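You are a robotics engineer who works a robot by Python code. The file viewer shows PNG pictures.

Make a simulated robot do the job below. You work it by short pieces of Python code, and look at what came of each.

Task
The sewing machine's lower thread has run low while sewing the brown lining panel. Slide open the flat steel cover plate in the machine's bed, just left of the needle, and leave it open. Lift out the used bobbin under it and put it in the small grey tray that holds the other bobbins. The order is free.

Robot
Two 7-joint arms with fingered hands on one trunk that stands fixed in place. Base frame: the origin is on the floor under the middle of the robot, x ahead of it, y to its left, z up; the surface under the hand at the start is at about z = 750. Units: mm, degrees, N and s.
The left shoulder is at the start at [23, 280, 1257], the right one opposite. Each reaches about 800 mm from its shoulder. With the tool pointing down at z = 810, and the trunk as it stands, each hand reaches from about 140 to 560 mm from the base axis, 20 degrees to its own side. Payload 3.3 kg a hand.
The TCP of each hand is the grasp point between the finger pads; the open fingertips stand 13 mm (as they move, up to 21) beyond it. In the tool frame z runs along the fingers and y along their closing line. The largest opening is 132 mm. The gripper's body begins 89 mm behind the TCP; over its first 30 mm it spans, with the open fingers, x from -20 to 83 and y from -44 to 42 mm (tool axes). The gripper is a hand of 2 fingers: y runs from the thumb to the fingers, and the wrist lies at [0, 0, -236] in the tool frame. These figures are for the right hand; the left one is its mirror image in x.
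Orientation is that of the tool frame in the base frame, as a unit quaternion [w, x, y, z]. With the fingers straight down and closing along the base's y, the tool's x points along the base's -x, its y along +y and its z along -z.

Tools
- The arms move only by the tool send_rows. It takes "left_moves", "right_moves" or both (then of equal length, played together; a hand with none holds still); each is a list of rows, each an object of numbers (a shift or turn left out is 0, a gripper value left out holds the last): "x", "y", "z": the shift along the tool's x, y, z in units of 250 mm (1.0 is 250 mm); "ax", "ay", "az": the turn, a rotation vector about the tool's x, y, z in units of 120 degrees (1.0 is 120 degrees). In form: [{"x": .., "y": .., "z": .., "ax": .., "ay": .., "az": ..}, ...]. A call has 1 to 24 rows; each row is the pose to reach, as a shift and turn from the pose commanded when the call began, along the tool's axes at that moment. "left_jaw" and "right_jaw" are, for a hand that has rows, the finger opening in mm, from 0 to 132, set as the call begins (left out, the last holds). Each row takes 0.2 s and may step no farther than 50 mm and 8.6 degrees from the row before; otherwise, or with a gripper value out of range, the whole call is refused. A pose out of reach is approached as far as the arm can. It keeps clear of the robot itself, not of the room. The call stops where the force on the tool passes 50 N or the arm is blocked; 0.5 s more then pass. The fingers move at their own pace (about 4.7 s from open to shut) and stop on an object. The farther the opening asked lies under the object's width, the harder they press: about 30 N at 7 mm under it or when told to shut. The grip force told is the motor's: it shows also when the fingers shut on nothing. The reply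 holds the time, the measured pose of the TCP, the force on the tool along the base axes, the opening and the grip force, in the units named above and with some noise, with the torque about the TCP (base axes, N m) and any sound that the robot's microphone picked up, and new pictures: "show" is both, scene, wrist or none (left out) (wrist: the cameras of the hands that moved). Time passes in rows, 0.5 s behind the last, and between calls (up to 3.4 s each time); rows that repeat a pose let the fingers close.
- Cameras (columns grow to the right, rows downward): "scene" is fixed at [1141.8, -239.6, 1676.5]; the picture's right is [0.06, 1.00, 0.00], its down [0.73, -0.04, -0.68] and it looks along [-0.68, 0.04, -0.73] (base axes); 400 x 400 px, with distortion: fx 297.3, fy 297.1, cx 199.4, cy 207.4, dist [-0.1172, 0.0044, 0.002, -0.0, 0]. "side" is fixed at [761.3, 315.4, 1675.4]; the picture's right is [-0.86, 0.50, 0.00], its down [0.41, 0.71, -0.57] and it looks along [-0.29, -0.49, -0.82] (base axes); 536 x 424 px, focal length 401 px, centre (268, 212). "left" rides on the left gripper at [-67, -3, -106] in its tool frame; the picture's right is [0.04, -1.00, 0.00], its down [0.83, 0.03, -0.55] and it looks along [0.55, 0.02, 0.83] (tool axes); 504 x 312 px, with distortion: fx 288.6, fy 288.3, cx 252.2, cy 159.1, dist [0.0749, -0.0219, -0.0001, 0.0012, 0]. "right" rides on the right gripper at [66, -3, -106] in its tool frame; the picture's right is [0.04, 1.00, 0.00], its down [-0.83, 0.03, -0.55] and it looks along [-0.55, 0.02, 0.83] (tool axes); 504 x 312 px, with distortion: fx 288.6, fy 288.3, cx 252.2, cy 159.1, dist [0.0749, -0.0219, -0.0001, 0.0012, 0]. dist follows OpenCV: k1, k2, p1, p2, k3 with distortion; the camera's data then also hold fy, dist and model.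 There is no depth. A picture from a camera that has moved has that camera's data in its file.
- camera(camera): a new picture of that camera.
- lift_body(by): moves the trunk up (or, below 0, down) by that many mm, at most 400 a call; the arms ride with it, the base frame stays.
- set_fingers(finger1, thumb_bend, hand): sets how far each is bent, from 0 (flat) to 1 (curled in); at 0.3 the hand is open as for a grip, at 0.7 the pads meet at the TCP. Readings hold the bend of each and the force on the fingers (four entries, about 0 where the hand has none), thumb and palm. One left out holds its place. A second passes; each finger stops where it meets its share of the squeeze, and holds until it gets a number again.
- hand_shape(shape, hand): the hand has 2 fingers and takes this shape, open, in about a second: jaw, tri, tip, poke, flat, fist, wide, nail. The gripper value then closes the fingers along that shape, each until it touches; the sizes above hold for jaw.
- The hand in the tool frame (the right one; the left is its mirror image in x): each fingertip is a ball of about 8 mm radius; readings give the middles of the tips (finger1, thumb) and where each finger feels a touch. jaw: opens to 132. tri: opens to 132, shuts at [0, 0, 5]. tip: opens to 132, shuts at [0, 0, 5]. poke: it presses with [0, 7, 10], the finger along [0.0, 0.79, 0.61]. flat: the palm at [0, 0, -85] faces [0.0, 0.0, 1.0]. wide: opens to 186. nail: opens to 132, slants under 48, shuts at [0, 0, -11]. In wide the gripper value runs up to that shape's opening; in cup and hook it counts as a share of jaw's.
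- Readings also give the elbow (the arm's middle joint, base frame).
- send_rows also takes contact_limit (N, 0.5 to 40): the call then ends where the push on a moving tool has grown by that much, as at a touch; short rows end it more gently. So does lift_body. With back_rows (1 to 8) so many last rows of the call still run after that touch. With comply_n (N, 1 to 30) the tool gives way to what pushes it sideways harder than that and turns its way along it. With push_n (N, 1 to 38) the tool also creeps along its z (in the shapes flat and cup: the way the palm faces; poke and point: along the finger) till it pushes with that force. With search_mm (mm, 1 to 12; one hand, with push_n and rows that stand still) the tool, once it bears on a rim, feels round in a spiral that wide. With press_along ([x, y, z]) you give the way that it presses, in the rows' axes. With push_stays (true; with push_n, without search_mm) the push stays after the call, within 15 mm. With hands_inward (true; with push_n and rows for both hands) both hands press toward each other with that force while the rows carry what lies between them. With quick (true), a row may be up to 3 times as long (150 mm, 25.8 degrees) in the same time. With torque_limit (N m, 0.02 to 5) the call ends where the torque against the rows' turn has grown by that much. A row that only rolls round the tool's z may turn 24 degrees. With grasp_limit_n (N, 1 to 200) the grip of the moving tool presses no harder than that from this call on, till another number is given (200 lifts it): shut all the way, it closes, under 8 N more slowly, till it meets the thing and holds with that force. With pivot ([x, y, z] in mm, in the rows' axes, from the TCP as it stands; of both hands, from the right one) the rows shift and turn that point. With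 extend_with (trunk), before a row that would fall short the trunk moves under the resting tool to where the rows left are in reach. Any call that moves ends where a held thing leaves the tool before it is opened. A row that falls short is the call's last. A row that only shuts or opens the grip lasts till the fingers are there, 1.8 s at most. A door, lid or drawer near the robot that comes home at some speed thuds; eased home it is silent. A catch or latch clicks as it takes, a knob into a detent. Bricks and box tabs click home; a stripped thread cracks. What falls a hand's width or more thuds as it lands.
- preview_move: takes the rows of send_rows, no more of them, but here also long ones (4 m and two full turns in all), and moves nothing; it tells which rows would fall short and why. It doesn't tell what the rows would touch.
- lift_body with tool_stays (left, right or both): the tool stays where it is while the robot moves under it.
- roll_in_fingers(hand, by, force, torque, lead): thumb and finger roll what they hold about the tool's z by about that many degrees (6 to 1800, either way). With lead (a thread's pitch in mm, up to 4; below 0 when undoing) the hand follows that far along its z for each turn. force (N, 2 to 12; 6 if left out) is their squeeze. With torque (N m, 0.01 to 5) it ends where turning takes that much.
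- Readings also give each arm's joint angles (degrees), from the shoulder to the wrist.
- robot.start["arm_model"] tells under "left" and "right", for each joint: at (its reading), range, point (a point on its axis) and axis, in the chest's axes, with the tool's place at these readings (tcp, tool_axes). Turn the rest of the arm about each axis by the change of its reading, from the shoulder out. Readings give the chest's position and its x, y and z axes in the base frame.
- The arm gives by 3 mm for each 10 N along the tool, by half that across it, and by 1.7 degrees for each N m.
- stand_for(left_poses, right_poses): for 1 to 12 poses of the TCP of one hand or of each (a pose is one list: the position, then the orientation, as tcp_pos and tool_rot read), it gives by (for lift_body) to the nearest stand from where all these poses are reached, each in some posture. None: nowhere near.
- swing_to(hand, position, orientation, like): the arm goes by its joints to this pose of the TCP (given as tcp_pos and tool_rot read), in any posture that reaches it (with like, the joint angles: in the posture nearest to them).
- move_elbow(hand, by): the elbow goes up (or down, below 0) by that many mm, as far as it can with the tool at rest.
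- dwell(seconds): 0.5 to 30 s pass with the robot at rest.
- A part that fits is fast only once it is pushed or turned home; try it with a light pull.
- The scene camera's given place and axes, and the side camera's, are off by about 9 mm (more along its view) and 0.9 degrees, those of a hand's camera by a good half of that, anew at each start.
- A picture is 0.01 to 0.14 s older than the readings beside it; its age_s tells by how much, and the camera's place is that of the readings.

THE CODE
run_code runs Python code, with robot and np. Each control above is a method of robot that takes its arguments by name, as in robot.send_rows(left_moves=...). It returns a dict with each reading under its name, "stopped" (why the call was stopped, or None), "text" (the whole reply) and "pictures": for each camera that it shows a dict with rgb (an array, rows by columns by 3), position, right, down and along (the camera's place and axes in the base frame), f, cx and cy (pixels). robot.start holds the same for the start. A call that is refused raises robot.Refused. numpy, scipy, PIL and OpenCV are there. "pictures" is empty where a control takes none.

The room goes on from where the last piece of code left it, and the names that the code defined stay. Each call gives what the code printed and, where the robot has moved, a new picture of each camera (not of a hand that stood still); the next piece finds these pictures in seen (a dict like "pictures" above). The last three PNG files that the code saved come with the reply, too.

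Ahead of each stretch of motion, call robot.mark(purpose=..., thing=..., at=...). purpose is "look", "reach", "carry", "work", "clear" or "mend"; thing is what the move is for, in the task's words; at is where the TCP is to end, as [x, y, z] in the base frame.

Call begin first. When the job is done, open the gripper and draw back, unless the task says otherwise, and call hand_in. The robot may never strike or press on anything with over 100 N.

Request:
begin()

```text
The code runs in /workdir/runs/start0.
t: 0.0
left_tcp_pos: [557.6, 280.5, 1014.8]
left_tool_rot: [-0.001, 0.0, 1.0, 0.001]
left_wrist_force: [-0.5, -0.6, -0.3]
left_torque: [0.03, -0.02, -0.01]
left_grip_width: 131.9
left_gripper_force: 0.0
left_shape: jaw
left_bend: [0.3, 0.3]
left_finger forces: [0.0, 0.0, 0.1, 0.0, 0.0, 0.1]
left_fingertips: [[-0.2, 73.8, 5.0], [-0.5, -75.5, 5.2]]
left_joint angles: [66.2, 0.1, -0.5, 50.6, 1.2, -116.0, 89.1]
left_elbow: [298.8, 279.5, 1162.4]
right_tcp_pos: [281.0, -433.6, 1034.2]
right_tool_rot: [-0.001, 0.0, 1.0, 0.0]
right_wrist_force: [0.3, 0.6, 0.4]
right_torque: [-0.01, 0.0, -0.03]
right_grip_width: 132.0
right_gripper_force: 0.1
right_shape: jaw
right_bend: [0.3, 0.3]
right_finger forces: [0.0, 0.0, 0.1, 0.0, 0.0, 0.0]
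right_fingertips: [[-0.5, 74.0, 5.2], [-0.4, -73.9, 5.1]]
right_joint angles: [-15.8, 126.3, 9.9, 126.9, -60.4, 21.3, 51.2]
right_elbow: [98.6, -512.2, 1417.2]
trunk travel left (down, up): [-538.0, 222.0]
chest position: [8.6, -1.4, 1256.6]
chest axes: [[0.9999, 0.0002, -0.016], [-0.0002, 1.0, 0.0012], [0.016, -0.0012, 0.9999]]
at 0 s; pictures: scene, right, left, side
```

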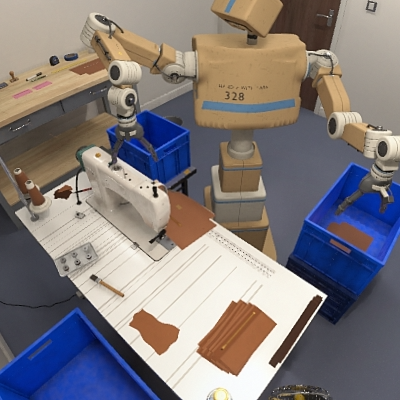

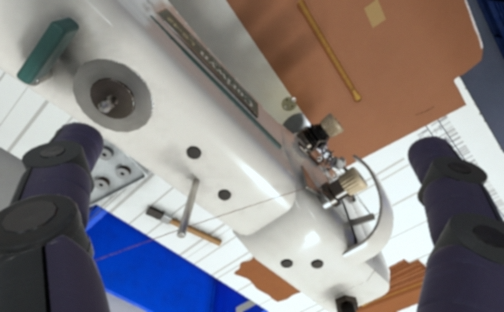

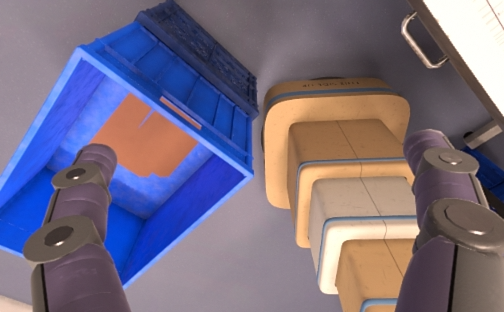

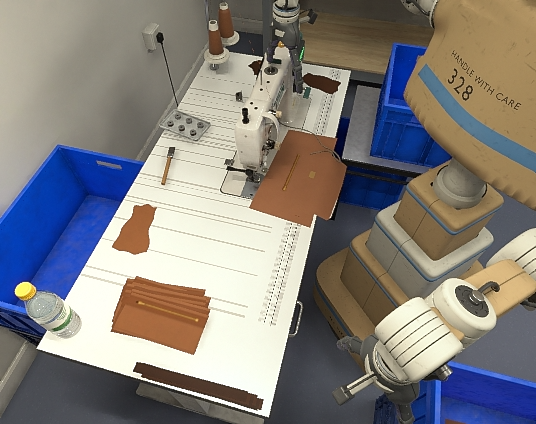

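```python
import numpy as np, cv2
from PIL import Image
S=robot.start
print(S.keys())
for k,p in S['pictures'].items():
    print(k,{a:(b if a!='rgb' else b.shape) for a,b in p.items()})
def crop(p,box,sc,name):
    im=Image.fromarray(p['rgb']).crop(box)
    im=im.resize((im.width*sc,im.height*sc),Image.LANCZOS); im.save(name)
crop(S['pictures']['side'],(150,80,330,230),6,'a.png')
crop(S['pictures']['scene'],(40,140,220,300),6,'b.png')
crop(S['pictures']['right'],(0,0,504,312),2,'c.png')
print(S['arm_model'])
```

```text
dict_keys(['stopped', 'text', 't', 'left_tcp_pos', 'left_tool_rot', 'left_wrist_force', 'left_torque', 'left_grip_width', 'left_gripper_force', 'left_shape', 'left_bend', 'left_finger forces', 'left_fingertips', 'left_joint angles', 'left_elbow', 'right_tcp_pos', 'right_tool_rot', 'right_wrist_force', 'right_torque', 'right_grip_width', 'right_gripper_force', 'right_shape', 'right_bend', 'right_finger forces', 'right_fingertips', 'right_joint angles', 'right_elbow', 'trunk travel left (down, up)', 'chest position', 'chest axes', 'pictures', 'arm_model'])
scene {'position': array([1141.8, -239.6, 1676.5]), 'right': array([0.0551, 0.9985, 0.    ]), 'down': array([ 0.728 , -0.0402, -0.6844]), 'along': array([-0.6834,  0.0377, -0.7291]), 'f': 297.3, 'cx': 199.4, 'cy': 207.4, 'fy': 297.1, 'dist': array([-0.1172,  0.0044,  0.002 , -0.    ,  0.    ]), 'model': 'radial', 'age_s': 0.023, 'rgb': (400, 400, 3)}
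right {'position': array([ 214.4, -437.6, 1140. ]), 'right': array([-4.140e-02,  9.992e-01, -4.000e-04]), 'down': array([0.833 , 0.0347, 0.5522]), 'along': array([ 0.5517,  0.0226, -0.8337]), 'f': 288.6, 'cx': 252.2, 'cy': 159.1, 'fy': 288.3, 'dist': array([ 0.0749, -0.0219, -0.0001,  0.0012,  0.    ]), 'model': 'radial', 'age_s': 0.053, 'rgb': (312, 504, 3)}
left {'position': array([ 625.3,  276.9, 1121.1]), 'right': array([-4.090e-02, -9.992e-01, -7.000e-04]), 'down': array([-0.8318,  0.0336,  0.5541]), 'along': array([-0.5536,  0.0232, -0.8325]), 'f': 288.6, 'cx': 252.2, 'cy': 159.1, 'fy': 288.3, 'dist': array([ 0.0749, -0.0219, -0.0001,  0.0012,  0.    ]), 'model': 'radial', 'age_s': 0.036, 'rgb': (312, 504, 3)}
side {'position': array([ 761.3,  315.4, 1675.4]), 'right': array([-0.8639,  0.5037,  0.    ]), 'down': array([ 0.4129,  0.7082, -0.5726]), 'along': array([-0.2884, -0.4947, -0.8198]), 'f': 401.0, 'cx': 268.0, 'cy': 212.0, 'age_s': 0.054, 'rgb': (424, 536, 3)}
{'left': {'at': [66.17, 0.09, -0.54, 50.64, 1.2, -116.0, 89.07], 'range': [[-66.0, 170.0], [-23.0, 147.0], [-147.0, 147.0], [2.0, 144.0], [-84.0, 84.0], [-115.0, 115.0], [-172.0, 172.0]], 'point': [[15.3, 215.6, 0.7], [15.3, 281.7, 0.6], [95.4, 281.8, -34.4], [293.5, 281.8, -90.1], [482.8, 280.8, -25.4], [545.8, 281.9, 6.8], [546.8, 281.9, -48.2]], 'axis': [[0.0, -1.0, 0.0012], [0.4006, 0.0011, 0.9162], [-0.9162, -0.0011, 0.4006], [-0.0023, -1.0, -0.0081], [-0.4543, -0.0062, 0.8908], [0.0163, -0.9999, 0.0014], [-0.0178, 0.0011, 0.9998]], 'slides': [False, False, False, False, False, False, False], 'tcp': [550.0, 281.7, -229.6], 'tool_axes': [[-0.9998, -0.0001, -0.0178], [-0.0001, 1.0, -0.0011], [0.0178, -0.0011, -0.9998]]}, 'right': {'at': [-15.78, 126.3, 9.91, 126.85, -60.45, 21.34, 51.17], 'range': [[-66.0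, 170.0], [-23.0, 147.0], [-147.0, 147.0], [2.0, 144.0], [-84.0, 84.0], [-115.0, 115.0], [-172.0, 172.0]], 'point': [[15.3, -212.7, 1.2], [15.3, -278.7, 1.2], [29.2, -349.1, 51.1], [89.5, -510.4, 163.9], [247.2, -415.1, 86.0], [268.6, -431.4, 20.5], [269.6, -431.5, -34.5]], 'axis': [[0.0, -1.0, 0.0012], [-0.9633, 0.0003, 0.2684], [0.1589, -0.8053, 0.5712], [0.0474, 0.5841, 0.8103], [0.7185, -0.5834, 0.3785], [0.627, 0.779, 0.0105], [0.0189, -0.0017, -0.9998]], 'slides': [False, False, False, False, False, False, False], 'tcp': [273.0, -431.8, -215.8], 'tool_axes': [[-0.9998, 0.0, -0.0189], [0.0, 1.0, -0.0017], [0.0189, -0.0017, -0.9998]]}}
at 0 s; pictures: a.png, b.png, c.png
```

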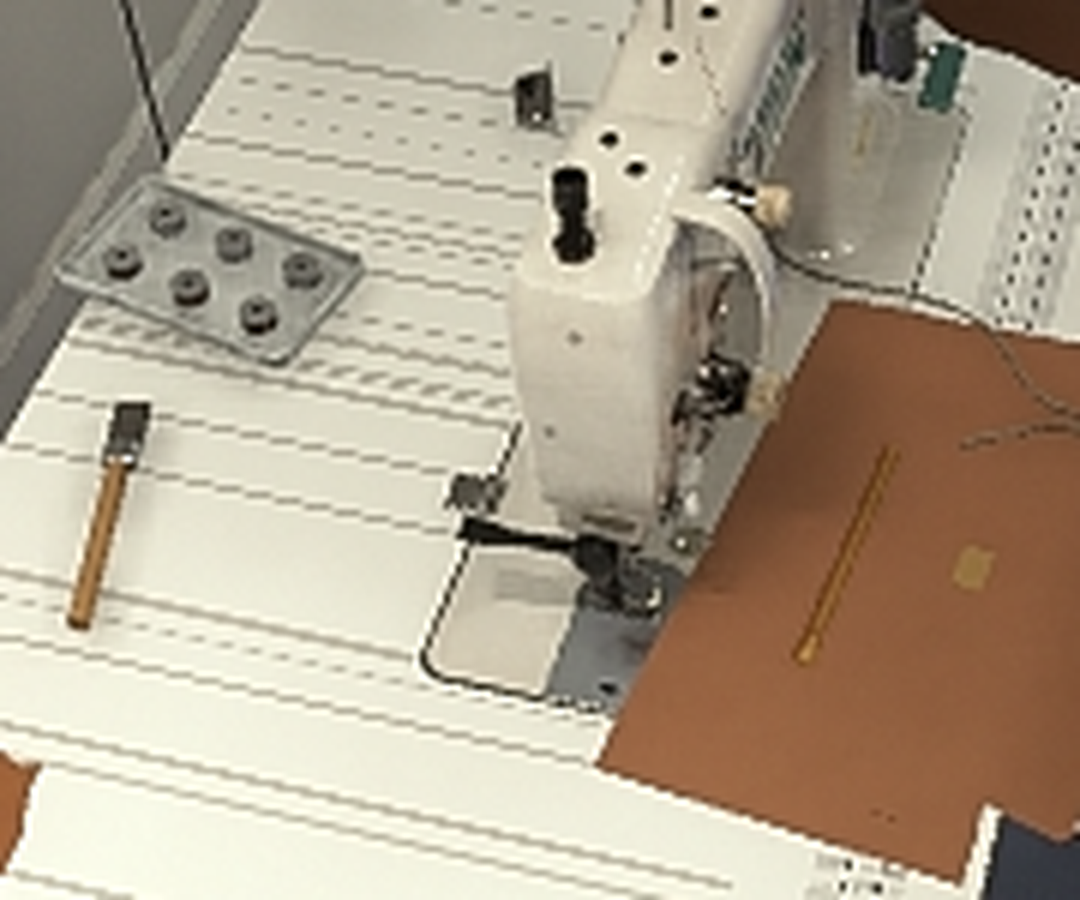

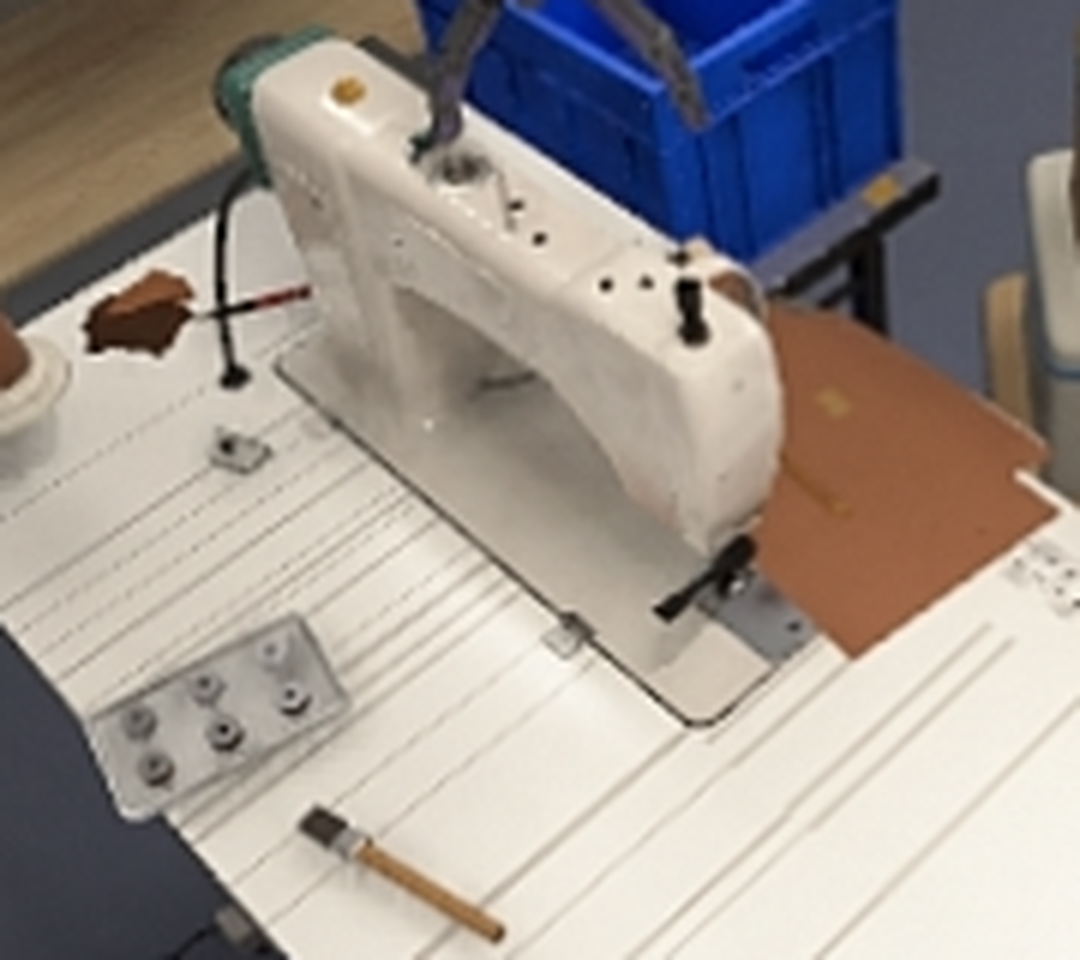

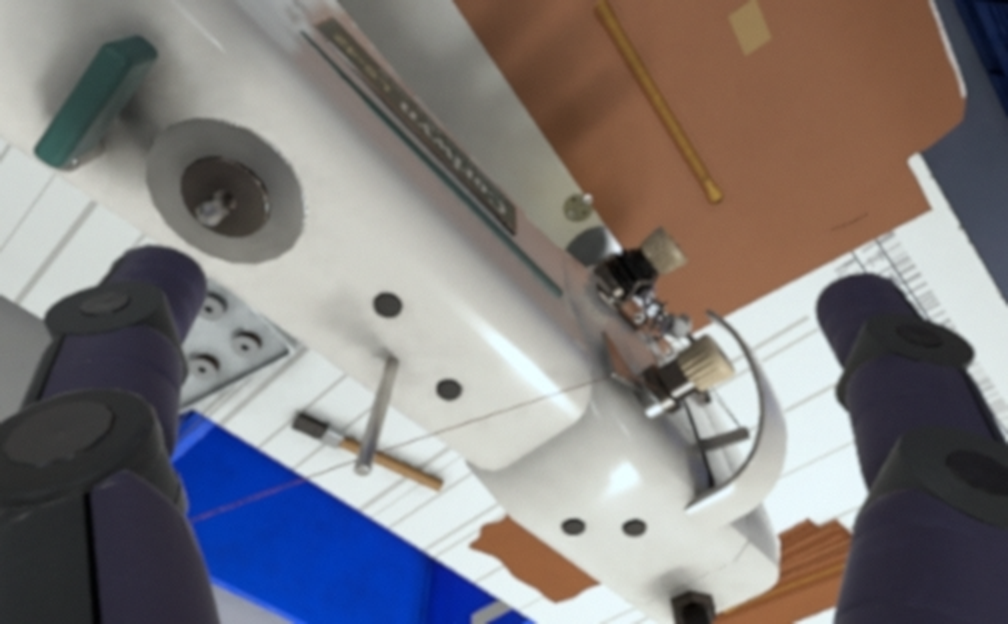

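```python
from scipy.spatial.transform import Rotation as R
def avg(cam,n=8):
    ims=[]
    for i in range(n):
        r=robot.camera(camera=cam); p=r['pictures'][cam]; ims.append(p['rgb'].astype(float))
    p=dict(p); p['rgb']=np.clip(np.mean(ims,0),0,255).astype(np.uint8); return p
def K(p): return np.array([[p['f'],0,p['cx']],[0,p.get('fy',p['f']),p['cy']],[0,0,1.]])
def D(p): return np.array(p.get('dist',np.zeros(5)),float)
def ray(p,u,v):
    x,y=cv2.undistortPoints(np.array([[[u,v]]],float),K(p),D(p))[0,0]
    d=x*np.array(p['right'])+y*np.array(p['down'])+np.array(p['along'])
    return np.array(p['position'],float),d/np.linalg.norm(d)
def onz(p,u,v,z):
    o,d=ray(p,u,v); return o+d*(z-o[2])/d[2]
def proj(p,P):
    P=np.atleast_2d(np.array(P,float))-p['position']
    M=np.array([p['right'],p['down'],p['along']])
    return cv2.projectPoints((P@M.T),np.zeros(3),np.zeros(3),K(p),D(p))[0][:,0]
def tri(*obs):
    A=np.zeros((3,3));b=np.zeros(3);rs=[]
    for p,u,v in obs:
        o,d=ray(p,u,v);M=np.eye(3)-np.outer(d,d);A+=M;b+=M@o;rs.append((o,M))
    X=np.linalg.solve(A,b)
    return X.round(1),[round(float(np.linalg.norm(M@(X-o))),1) for o,M in rs]
def crop(p,box,sc,name,gamma=1):
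    a=p['rgb']
    if gamma!=1: a=(255*(a/255.)**gamma).astype(np.uint8)
    im=Image.fromarray(a).crop(box)
    im=im.resize((im.width*sc,im.height*sc),Image.BICUBIC); im.save(name)
def c2p(box,sc,x,y): return (box[0]+(x+.5)/sc-.5, box[1]+(y+.5)/sc-.5)
side0=avg('side');scene0=avg('scene');right0=avg('right',4)
r=robot.camera(camera='side');print(r['text'])
crop(side0,(210,140,290,210),14,'a.png')
crop(scene0,(120,205,200,275),14,'b.png')
crop(side0,(0,0,536,424),2,'c.png')
```

```text
taken
at 0 s; pictures: a.png, b.png, c.png
```

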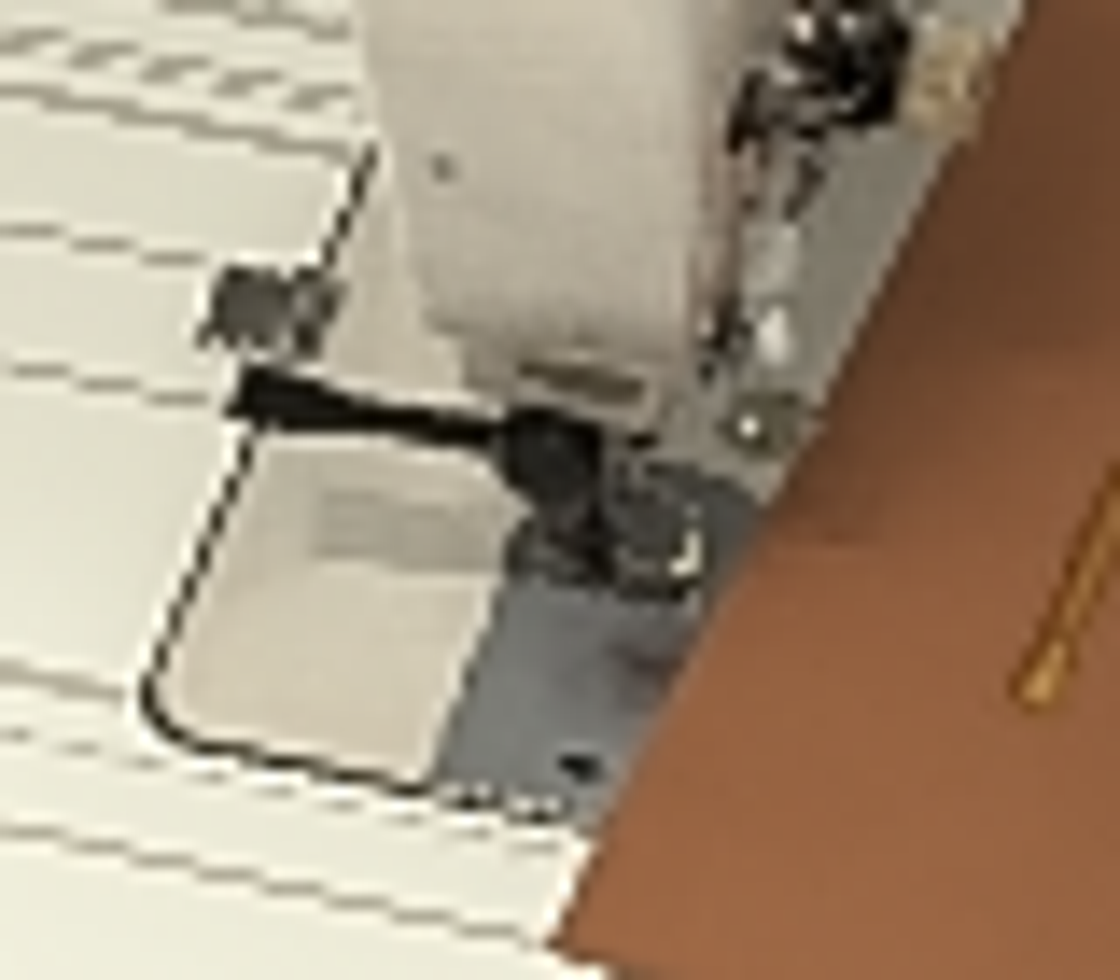

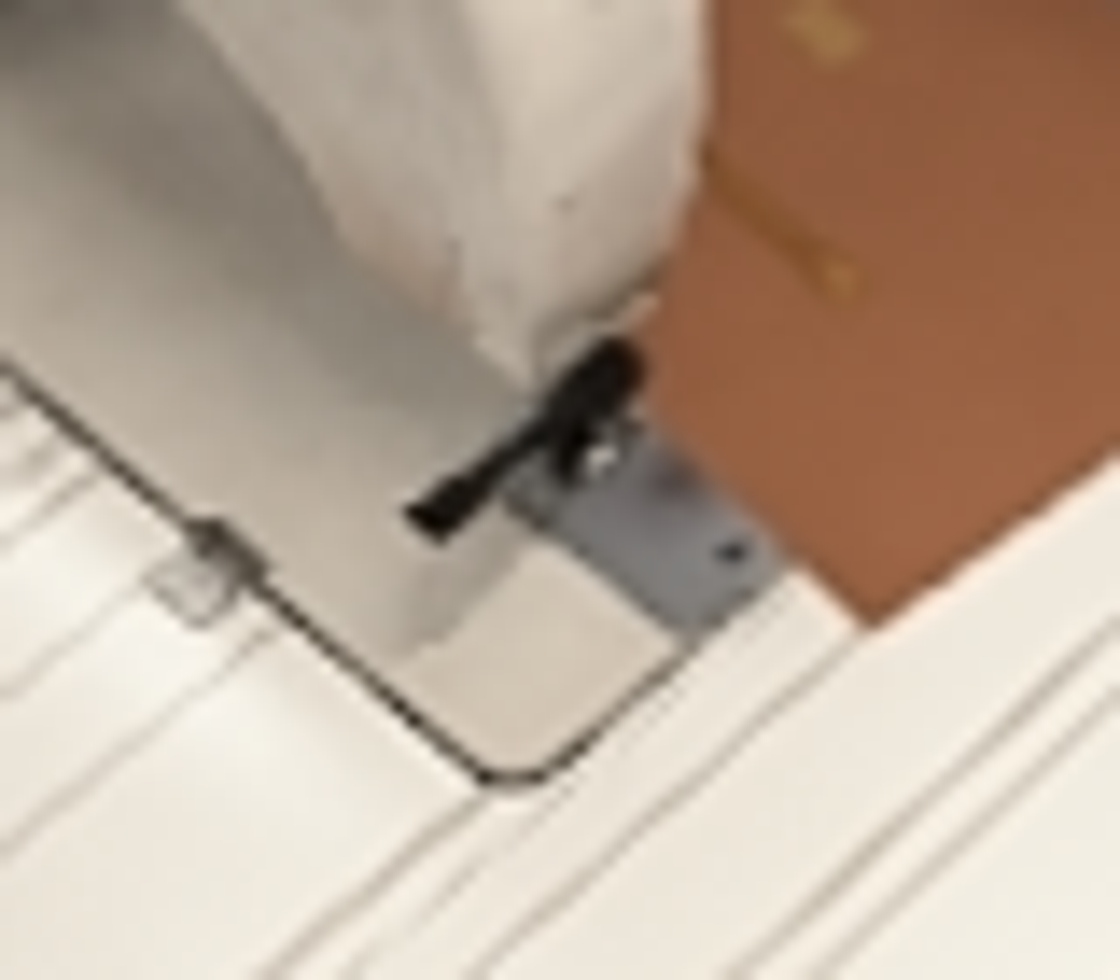

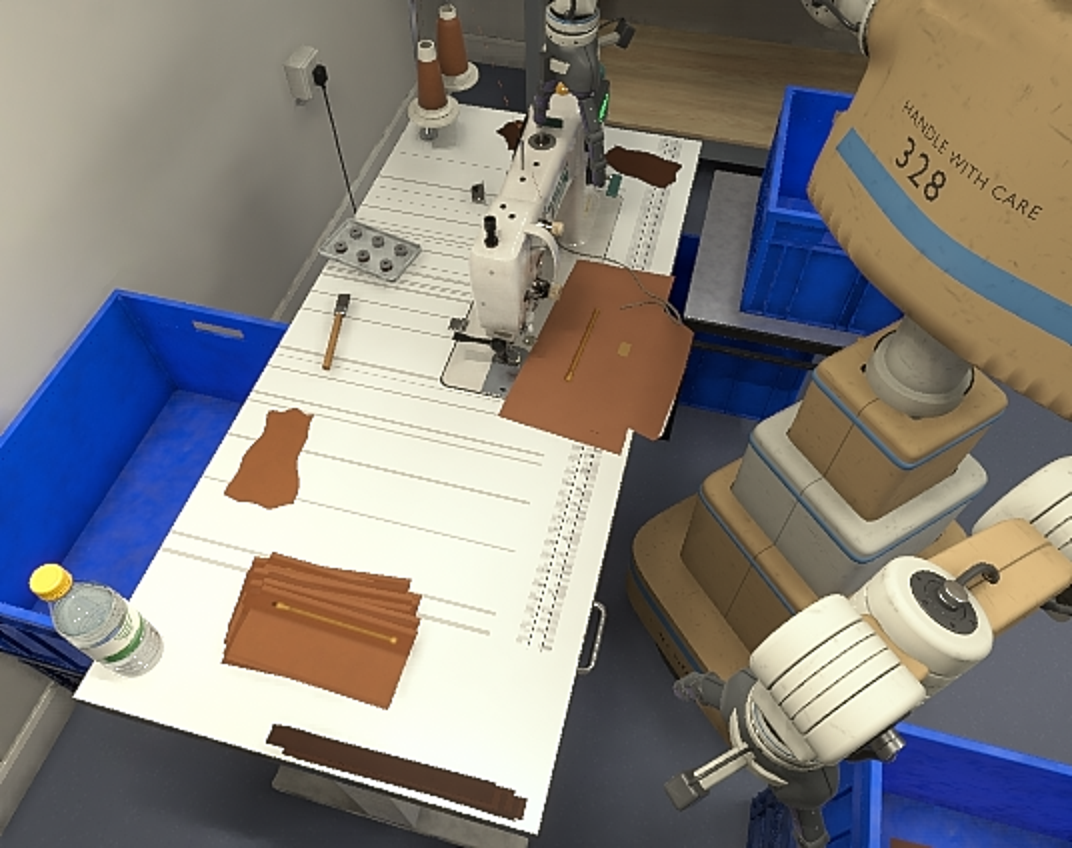

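```python
bs=(210,140,290,210); bc=(120,205,200,275)
def T(a,b): return tri((side0,*c2p(bs,14,*a)),(scene0,*c2p(bc,14,*b)))
print('nub',T((578,767),(732,551)))
print('plate corner outer back',T((430,785),(690,645)))
print('plate corner inner back',T((505,565),(535,520)))
print('cloth corner',T((548,945),(873,633)))
print('cloth x plate edge',T((595,830),(797,568)))
print('bed corner',T((155,725),(510,783)))
print('hinge',T((255,308),(195,590)))
print('lever end',T((240,390),(420,527)))
print('lever hub',T((548,450),(610,365)))
bs2=(150,80,330,230); bc2=(40,140,220,300)
def T2(a,b): return tri((side0,*c2p(bs2,6,*a)),(scene0,*c2p(bc2,6,*b)))
print('presser knob top',T2((570,178),(690,287)))
print('presser knob base',T2((573,245),(692,333)))
print('dot1',T2((609,139),(606,285)))
print('dot2',T2((636,168),(646,283)))
print('face screw',T2((574,338),(738,385)))
print('face screw2',T2((550,432),(722,477)))
print('tray c1',T2((283,365),(350,708)))
print('tray c2',T2((363,265),(300,615)))
print('tray c3',T2((150,178),(85,720)))
print('tray c4',T2((55,272),(128,820)))
for a,b in [((258,314),(292,697)),((301,268),(272,652)),((189,287),(225,733)),((233,243),(205,685)),((122,260),(155,766)),((166,217),(138,720))]: print('bob',T2(a,b))
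print('brush end',T2((78,625),(498,935)))
```

```text
nub (array([ 456.3, -311.2,  756.9]), [7.5, 7.5])
plate corner outer back (array([ 485. , -322.9,  755.4]), [8.3, 8.3])
plate corner inner back (array([ 443.8, -365.4,  757.8]), [7.3, 7.3])
cloth corner (array([ 484.5, -273.8,  757.3]), [8.8, 8.8])
cloth x plate edge (array([ 462.4, -294. ,  757.8]), [8.6, 8.6])
bed corner (array([ 524.5, -369.8,  750.5]), [7.3, 7.3])
hinge (array([ 455.9, -460. ,  751.2]), [9.2, 9.2])
lever end (array([ 489.5, -387. ,  817.9]), [7.4, 7.4])
lever hub (array([ 444.9, -338.2,  824. ]), [6.3, 6.3])
presser knob top (array([ 441.5, -345.9, 1038.3]), [5.8, 5.8])
presser knob base (array([ 440.5, -348.5, 1002.4]), [5.1, 5.1])
dot1 (array([ 395.9, -399.4, 1000.1]), [5.5, 5.5])
dot2 (array([ 395.6, -377. , 1000.6]), [5.9, 5.9])
face screw (array([ 454.1, -325.8,  975.4]), [5.9, 5.9])
face screw2 (array([ 461.5, -341.3,  909.1]), [6.9, 6.9])
tray c1 (array([ 500.2, -591. ,  750.7]), [9.1, 9.1])
tray c2 (array([ 431.2, -634. ,  756.5]), [7.9, 7.9])
tray c3 (array([ 504.4, -761.3,  753. ]), [9.1, 9.1])
tray c4 (array([ 579.9, -712.9,  756.3]), [9.1, 9.1])
bob (array([ 497.1, -625.9,  758.7]), [7.9, 7.9])
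bob (array([ 462.7, -645.3,  759.9]), [7.9, 7.9])
bob (array([ 521.1, -664.5,  757.5]), [8.4, 8.4])
bob (array([ 485.8, -684.5,  758.1]), [7.6, 7.6])
bob (array([ 543.8, -703.9,  756.8]), [7.9, 7.9])
bob (array([ 509.6, -723.2,  757.2]), [8.1, 8.1])
brush end (array([ 660.8, -478.6,  752.6]), [8.3, 8.3])
at 0 s; pictures: none, as the robot has not moved
```

```python
def ortho(p,c,ang,w,h,res,z,name=None,grid=20):
    # picture's right = +u (direction ang), up = +v (ang+90)
    a=np.radians(ang);U=np.array([np.cos(a),np.sin(a),0]);V=np.array([-np.sin(a),np.cos(a),0])
    us=np.arange(-w/2,w/2,res);vs=np.arange(h/2,-h/2,-res)
    uu,vv=np.meshgrid(us,vs)
    P=np.array([c[0],c[1],z])+uu[...,None]*U+vv[...,None]*V
    Q=(P-np.array(p['position']))@np.array([p['right'],p['down'],p['along']]).T
    x=Q[...,0]/Q[...,2];y=Q[...,1]/Q[...,2];k1,k2,p1,p2,k3=D(p);r2=x*x+y*y
    f=1+k1*r2+k2*r2*r2
    xd=x*f+2*p1*x*y+p2*(r2+2*x*x);yd=y*f+p1*(r2+2*y*y)+2*p2*x*y
    k=K(p);mx=k[0,0]*xd+k[0,2];my=k[1,1]*yd+k[1,2]
    mx[(r2>1.6)|(Q[...,2]<0)]=-10
    im=cv2.remap(p['rgb'],mx.astype(np.float32),my.astype(np.float32),cv2.INTER_CUBIC)
    if grid:
        ov=im.copy()
        for g in np.arange(-(w//2//grid)*grid,w/2,grid):
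            X=int(round((g+w/2)/res));cv2.line(ov,(X,0),(X,im.shape[0]),(0,200,255),1);cv2.putText(im,str(int(g)),(X+2,12),0,.4,(255,0,0),1)
        for g in np.arange(-(h//2//grid)*grid,h/2,grid):
            Y=int(round((h/2-g)/res));cv2.line(ov,(0,Y),(im.shape[1],Y),(0,200,255),1);cv2.putText(im,str(int(g)),(2,Y-2),0,.4,(255,0,0),1)
        im=cv2.addWeighted(im,.75,ov,.25,0)
    if name: Image.fromarray(im).save(name)
    return im
# table edges
for a,b in [((268.5,417),(350,70)),((37,348),(268.5,417))]:
    A=onz(side0,*a,750);B=onz(side0,*b,750);d=A-B;print(A,B,np.degrees(np.arctan2(d[1],d[0])))
A=onz(scene0,*c2p(bc2,6,690,720),750);B=onz(scene0,*c2p(bc2,6,278,368),750);d=A-B;print(A,B,np.degrees(np.arctan2(d[1],d[0])))
ortho(side0,(455,-330),45,400,400,.4,750,'a.png',50)
ortho(scene0,(455,-330),45,400,400,.4,750,'b.png',50)
ortho(right0,(455,-330),45,400,400,.4,750,'c.png',50);
```

```text
[696.09208955 205.58183337 750.        ] [-155.45826676 -648.16746813  750.        ] 45.07388156544642
[1080.07431796 -181.68273431  750.        ] [696.09208955 205.58183337 750.        ] -45.24384289506462
[ 527.80588011 -371.24979914  750.        ] [ 205.52907292 -693.21712116  750.        ] 44.972475973031315
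at 0 s; pictures: a.png, b.png, c.png
```

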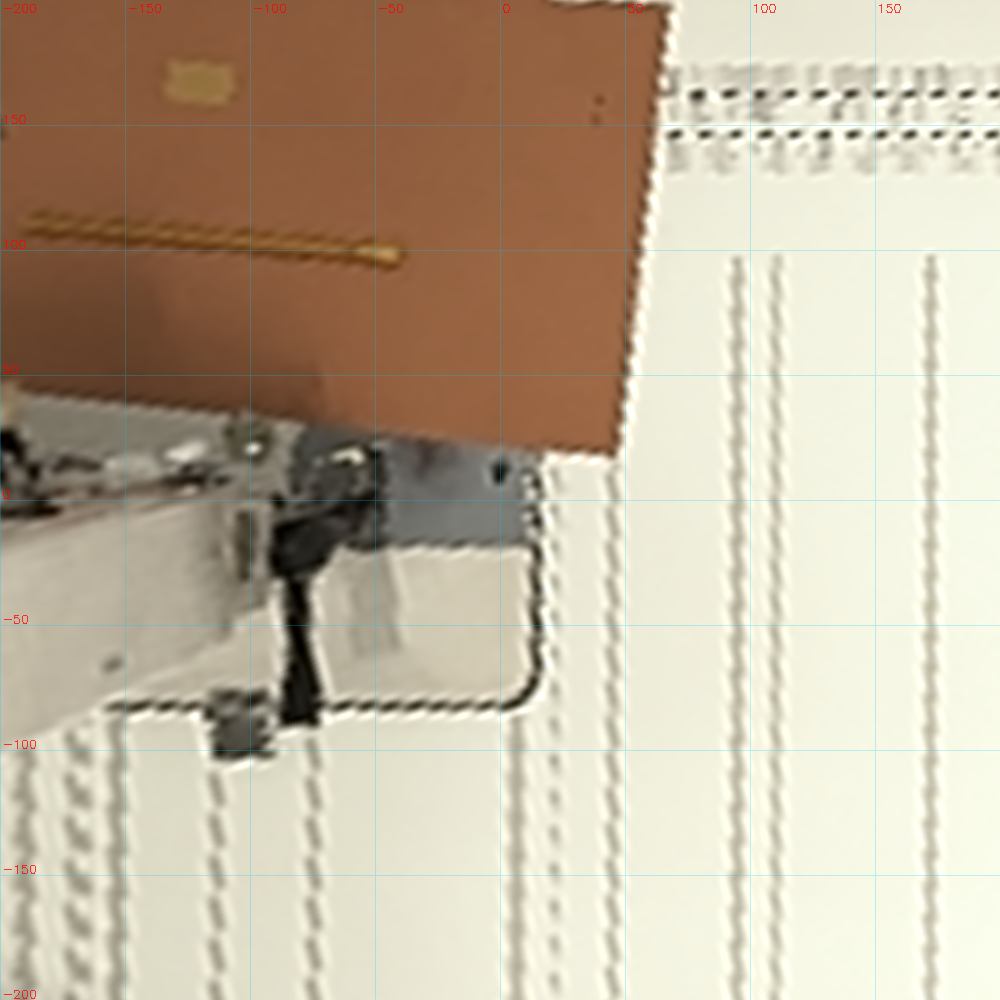

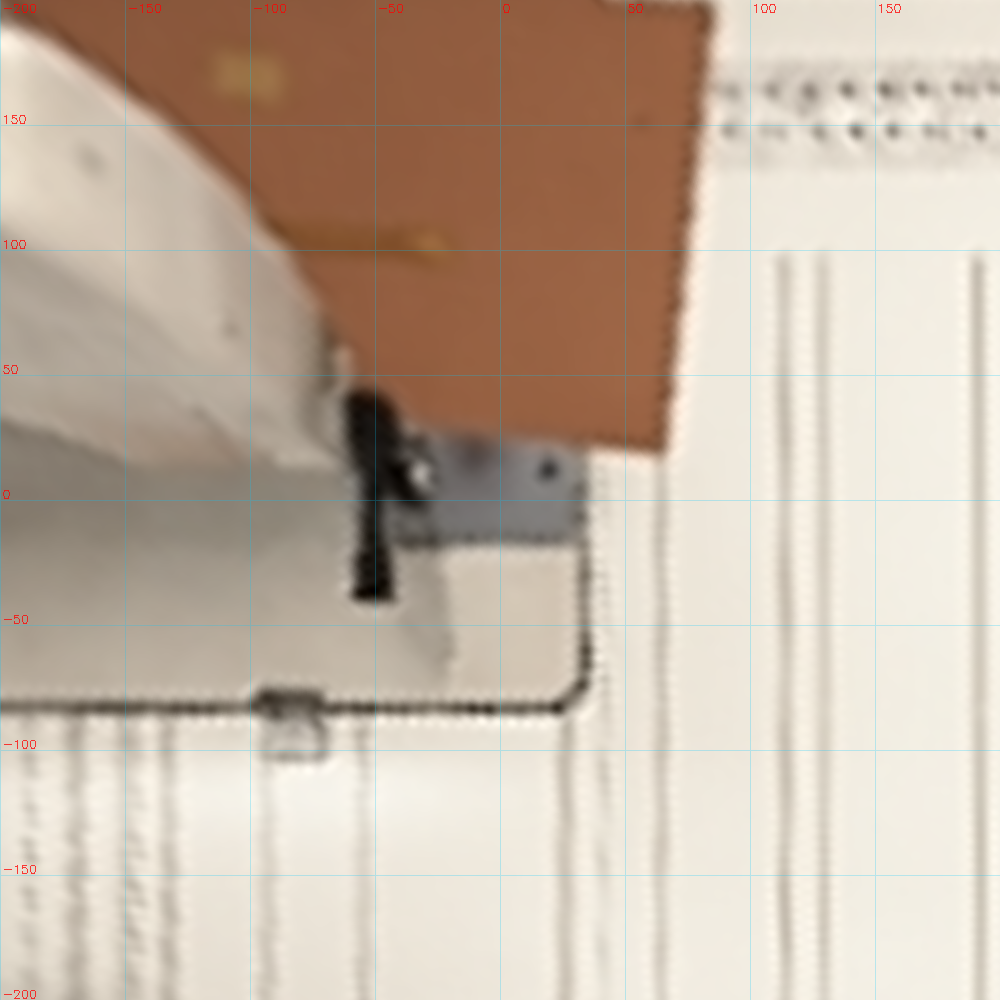

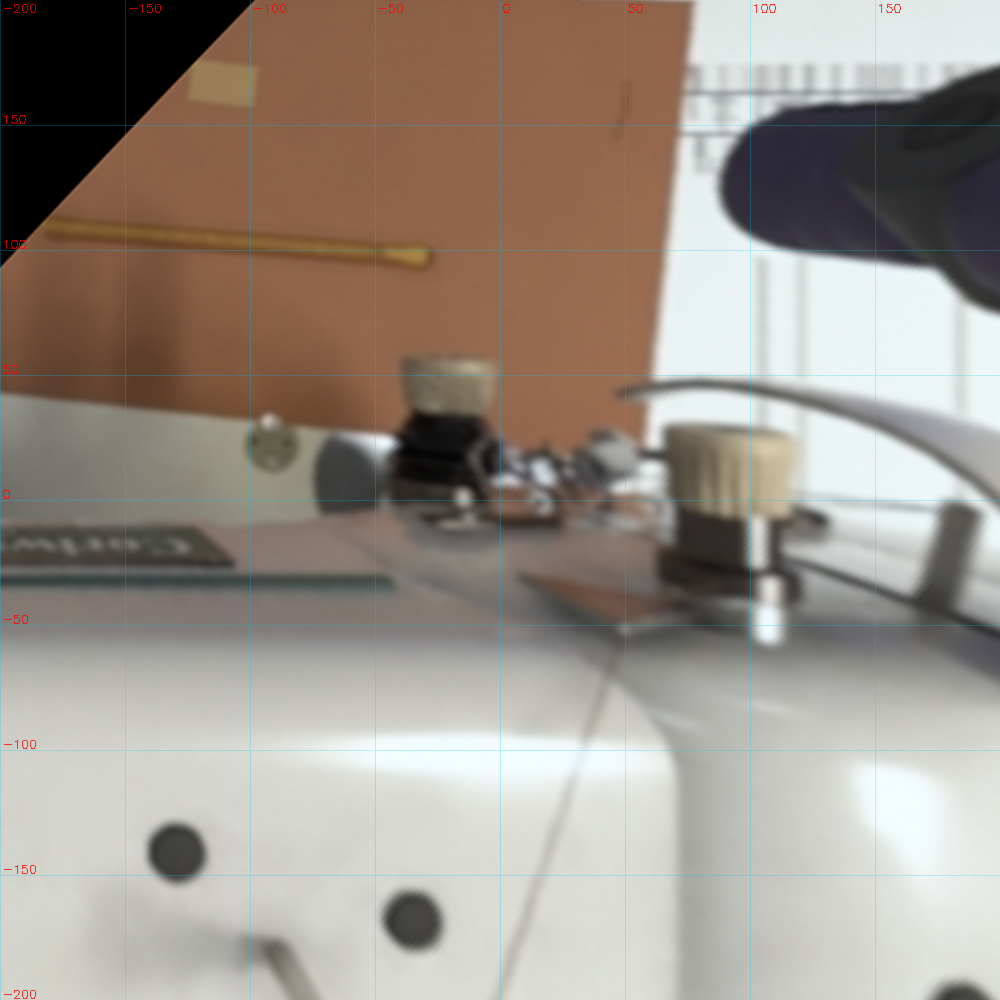

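```python
crop(side0,(225,20,325,140),9,'a.png')
crop(scene0,(70,115,180,215),10,'b.png')
crop(right0,(0,0,504,312),3,'c.png')
```

```text
at 0 s; pictures: a.png, b.png, c.png
```

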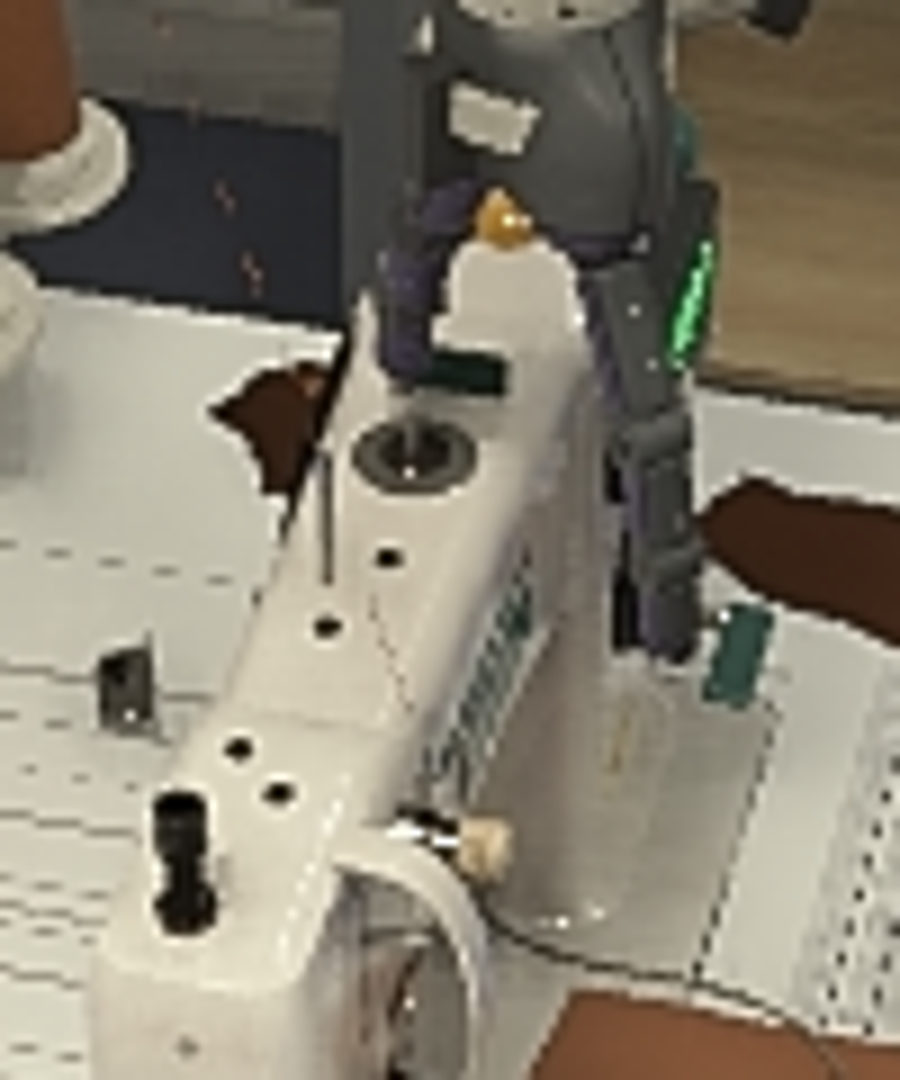

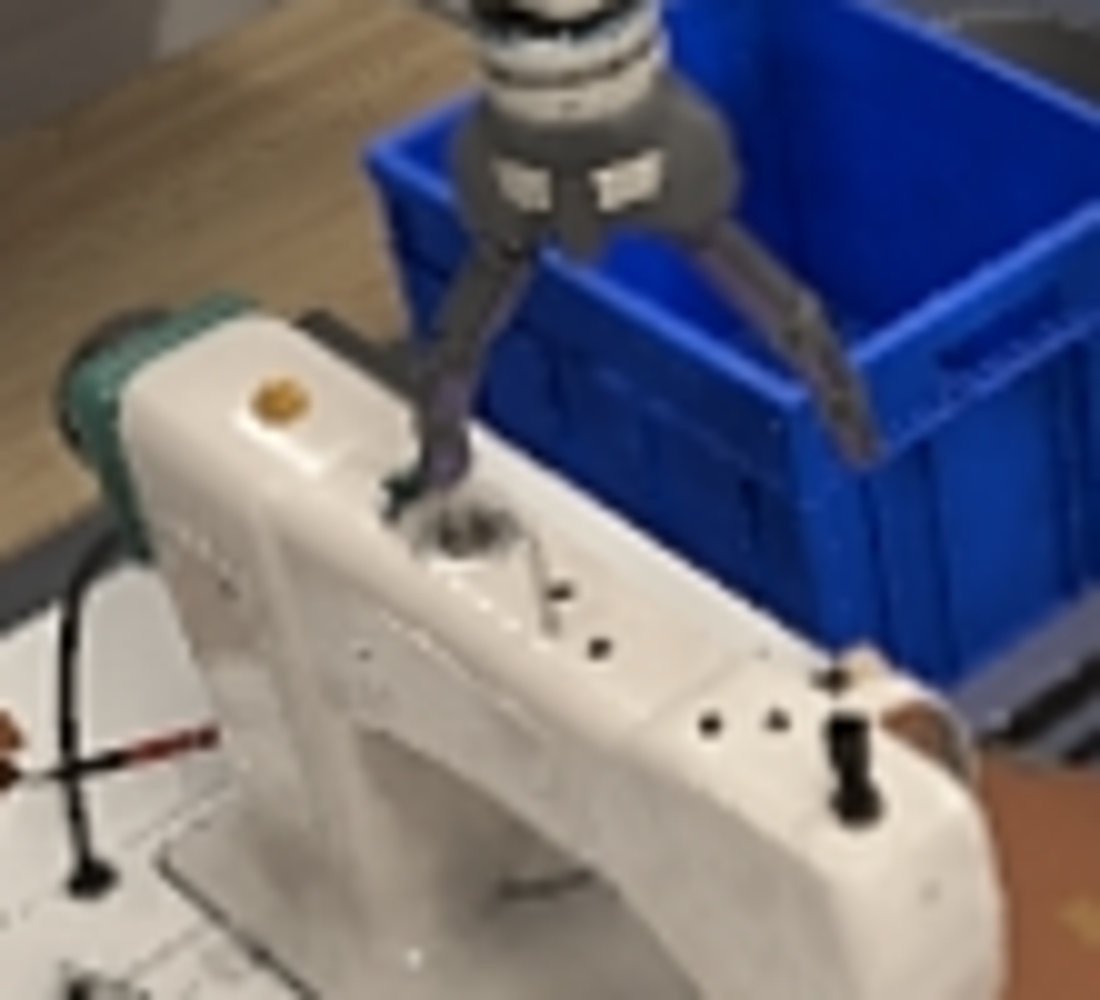

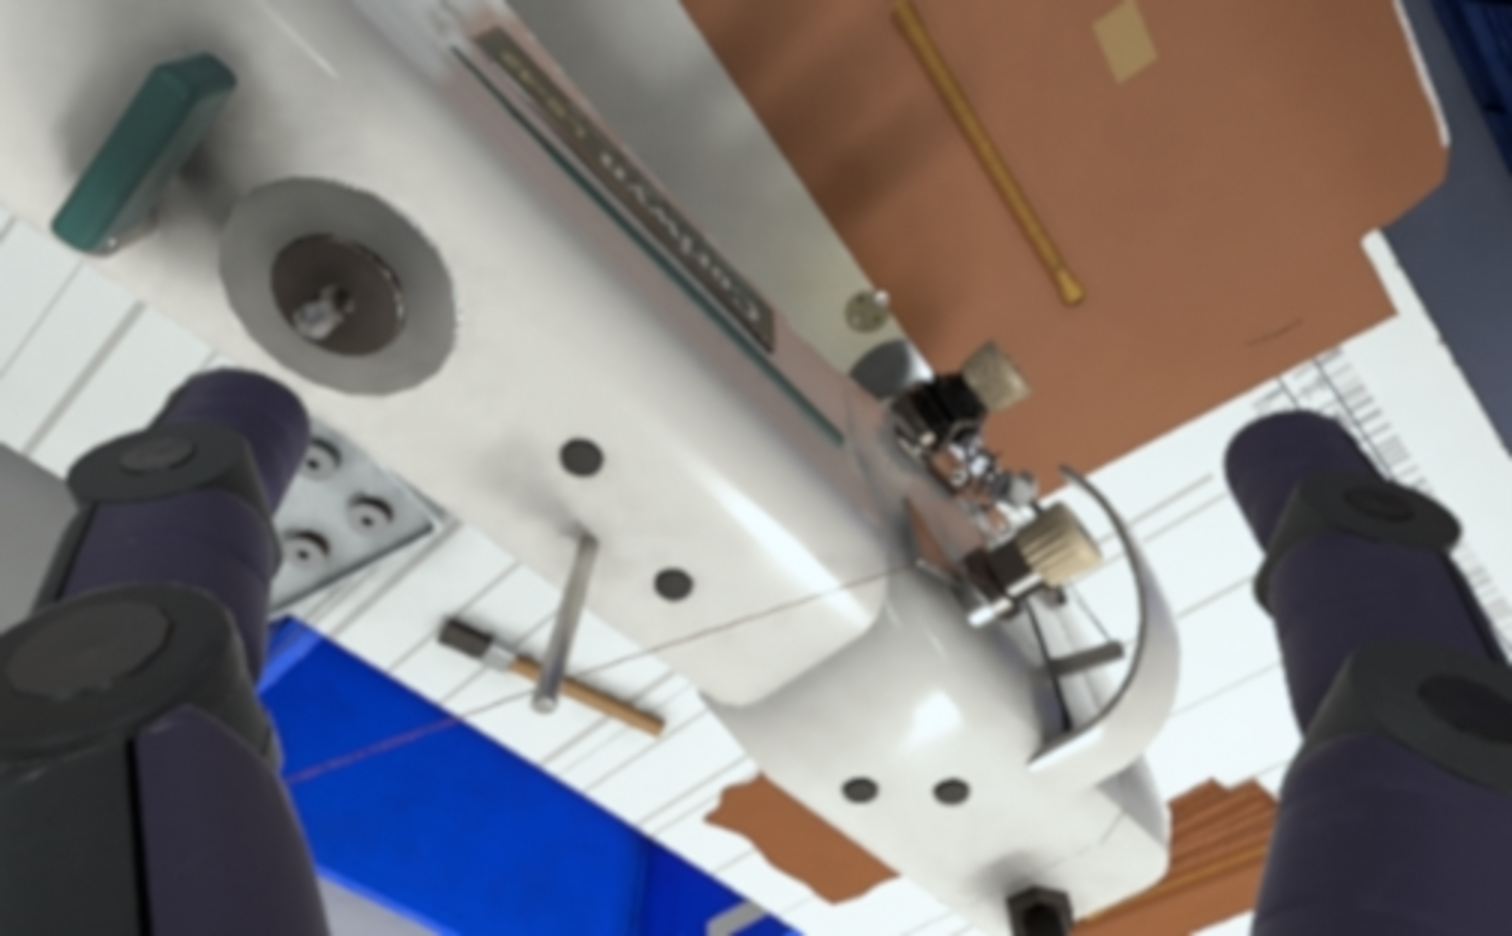

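```python
from scipy.optimize import least_squares
O=np.array([455.,-330,0]);U=np.array([1,1,0])/2**.5;V=np.array([-1,1,0])/2**.5;Z=np.array([0,0,1.])
def toM(P): P=np.array(P,float)-O; return np.stack([P@U,P@V,P@Z],-1).round(1)
def fromM(u,v,z): return O+u*U+v*V+z*Z
s1=lambda x,y:('side',)+c2p(bs,14,x,y); s2=lambda x,y:('side',)+c2p(bs2,6,x,y); s3=lambda x,y:('side',)+c2p((225,20),9,x,y); s4=lambda x,y:('side',)+c2p((0,0),2,x,y)
e1=lambda x,y:('scene',)+c2p(bc,14,x,y); e2=lambda x,y:('scene',)+c2p(bc2,6,x,y); e3=lambda x,y:('scene',)+c2p((70,115),10,x,y)
r3=lambda x,y:('r0',)+c2p((0,0),3,x,y)
pts={
'nub':[s1(578,767),e1(732,551)],'pl_ob':[s1(430,785),e1(690,645)],'cloth_c':[s1(548,945),e1(873,633)],
'lever_end':[s1(240,390),e1(420,527)],'lever_hub':[s1(548,450),e1(610,365)],
'dot1':[s3(239,747),e3(710,724),r3(860,790)],'dot2':[s3(278,792),e3(777,720),r3(952,791)],
'dot3':[s3(327,627),e3(599,648),r3(673,584)],'dot4':[s3(388,558),e3(560,591),r3(581,457)],
'pin_top':[s3(324,455),e3(526,530),r3(544,702)],'pin_base':[s3(329,582),e3(552,628),r3(586,540)],
'winder':[s3(414,456),e3(462,532),r3(338,286)],'oil':[s3(503,222),e3(280,402)],
'knob_top':[s3(180,805),e3(848,722)],'green':[s3(503,368),r3(205,62)],
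'tens_up':[s3(490,845),e3(866,660),r3(1065,542)],'tens_lo':[s2(765,397),r3(997,376)],
'zip':[s1(1040,690),e1(843,285),r3(1070,290)],'tag':[s2(973,567),e1(825,30),r3(1125,40)],
'bobA':[s2(258,314),e2(292,697),r3(303,553)],'bobB':[s2(301,268),e2(272,652),r3(368,517)],'bobC':[s2(189,287),e2(225,733)],'bobD':[s2(233,243),e2(205,685),r3(315,462)],
'bobE':[s2(122,260),e2(155,766)],'bobF':[s2(166,217),e2(138,720)],
'tr1':[s2(283,365),e2(350,708)],'tr2':[s2(363,265),e2(300,615)],'tr3':[s2(150,178),e2(85,720)],'tr4':[s2(55,272),e2(128,820)],
'brush':[s2(78,625),e2(498,935),r3(660,727)],'screw1':[s2(574,338),e2(738,385)],'screw2':[s1(442,167),e1(567,204)],
'clothn':[s4(629,428),e2(1018,472),r3(1363,240)],'clothm':[s4(620,452),e2(1062,515),r3(1397,314)],
'thumb':[s3(405,365),e3(445,470)],'fing':[s3(672,640),e3(862,448)],
}
cams={'side':side0,'scene':scene0,'r0':right0}
def corr(p,x):
    M=np.array([p['right'],p['down'],p['along']]) # rows
    q=dict(p);q['position']=np.array(p['position'])+x[:3]@M
    M2=R.from_rotvec(np.radians(x[3:6])).as_matrix().T@M
    q['right'],q['down'],q['along']=M2;return q
grp=lambda c:0 if c.startswith('side') else 1 if c.startswith('scene') else 2
known={'thumb':(np.array([281.4,-507.5,1029.1]),3),'fing':(np.array([281.5,-359.6,1029]),3)}
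flat={'nub':1,'pl_ob':0.5,'cloth_c':1,'tag':1,'clothn':1,'clothm':1,'zip':2}
def bundle(z0=(750,3)):
    names=list(pts);X0=[tri(*[(cams[c],u,v) for c,u,v in pts[n]])[0] if n not in known else known[n][0] for n in names]
    def f(x):
        cs={c:corr(cams[c],x[6*grp(c):6*grp(c)+6]) for c in cams};res=[]
        for i,n in enumerate(names):
            P=x[19+3*i:22+3*i]
            for c,u,v in pts[n]: res+=list((proj(cs[c],P)[0]-[u,v])/(.5 if grp(c)<2 else .7))
            if n in known: res+=list((P-known[n][0])/known[n][1])
            if n in flat: res.append((P[2]-flat[n]-x[18])/.8)
        res+=list(x[:18]/np.array([6,6,9,.55,.55,.55]*2+[3,3,4,.3,.3,.3]));res.append((x[18]-z0[0])/z0[1])
        return np.array(res)
    s=least_squares(f,np.r_[np.zeros(18),750,np.ravel(X0)],loss='soft_l1')
    x=s.x;print(x[:18].reshape(3,6).round(2),x[18],'rms',np.sqrt(np.mean(s.fun**2)))
    return x[:18].reshape(3,6),{n:x[19+3*i:22+3*i] for i,n in enumerate(names)}
CX,PT=bundle()
for n,P in PT.items(): print(n,P.round(1),toM(P))
```

```text
[[ -0.76  -1.39 -17.27  -0.29  -0.15  -0.08]
 [ -3.16  -2.79   4.37   0.15  -0.43   0.22]
 [ -0.33   0.78  -0.5    0.22  -0.23  -0.17]] 750.857740544907 rms 3.365873686195134
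nub [ 453.7 -319.5  751.9] [  6.5   8.4 751.9]
pl_ob [ 483.  -330.9  751.4] [ 19.2 -20.4 751.4]
cloth_c [ 481.6 -281.8  751.9] [ 52.9  15.2 751.9]
lever_end [ 489.2 -394.4  817.3] [-21.4 -69.7 817.3]
lever_hub [ 443.3 -346.   821.5] [-19.6  -3.  821.5]
dot1 [ 395.7 -406.  1003.1] [ -95.7  -11.8 1003.1]
dot2 [ 395.  -383.5 1002.9] [ -80.3    4.5 1002.9]
dot3 [ 341.5 -452.3  992.1] [-166.7   -6.2  992.1]
dot4 [ 309.  -470.5  991.9] [-202.6    3.8  991.9]
pin_top [ 330.7 -470.4 1036.8] [-187.1  -11.4 1036.8]
pin_base [ 330.  -470.8  991.9] [-187.9  -11.2  991.9]
winder [ 275.3 -510.9  991.5] [-2.550e+02 -9.000e-01  9.915e+02]
oil [ 195.  -592.3  999.3] [-369.3   -1.7  999.3]
knob_top [ 440.6 -353.3 1041.3] [ -26.6   -6.3 1041.3]
green [ 238.1 -514.8 1005. ] [-284.1   22.7 1005. ]
tens_up [ 337.8 -360.9  975.9] [-104.7   61.   975.9]
tens_lo [ 347.1 -351.3  869.5] [-91.4  61.3 869.5]
zip [ 359.2 -288.8  752.5] [-38.6  96.9 752.5]
tag [ 256.9 -293.5  751.9] [-114.3  165.9  751.9]
bobA [ 508.4 -627.3  777.3] [-172.4 -248.   777.3]
bobB [ 477.8 -623.4  788.4] [-191.3 -223.5  788.4]
bobC [ 523.8 -669.6  762.5] [-191.5 -288.8  762.5]
bobD [ 476.8 -696.4  746.1] [-243.7 -274.5  746.1]
bobE [ 547.2 -708.2  762.9] [-202.3 -332.6  762.9]
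bobF [ 512.8 -727.7  763.1] [-240.4 -322.1  763.1]
tr1 [ 501.7 -597.4  753.7] [-156.  -222.1  753.7]
tr2 [ 432.5 -640.7  759.4] [-235.6 -203.8  759.4]
tr3 [ 507.8 -765.6  759.4] [-270.7 -345.3  759.4]
tr4 [ 583.5 -716.6  763.1] [-182.5 -364.3  763.1]
brush [ 663.4 -484.3  756.2] [  38.2 -256.5  756.2]
screw1 [ 453.1 -333.2  975.7] [-3.600e+00 -9.000e-01  9.757e+02]
screw2 [ 461.1 -348.4  909.7] [ -8.7 -17.3 909.7]
clothn [ 332.4 -168.3  751.9] [ 27.6 201.1 751.9]
clothm [ 366.1 -139.4  752. ] [ 71.9 197.7 752. ]
thumb [ 281.6 -507.7 1027.4] [-248.3   -3.1 1027.4]
fing [ 281.3 -358.4 1027.9] [-142.9  102.7 1027.9]
at 0 s; pictures: none, as the robot has not moved
```

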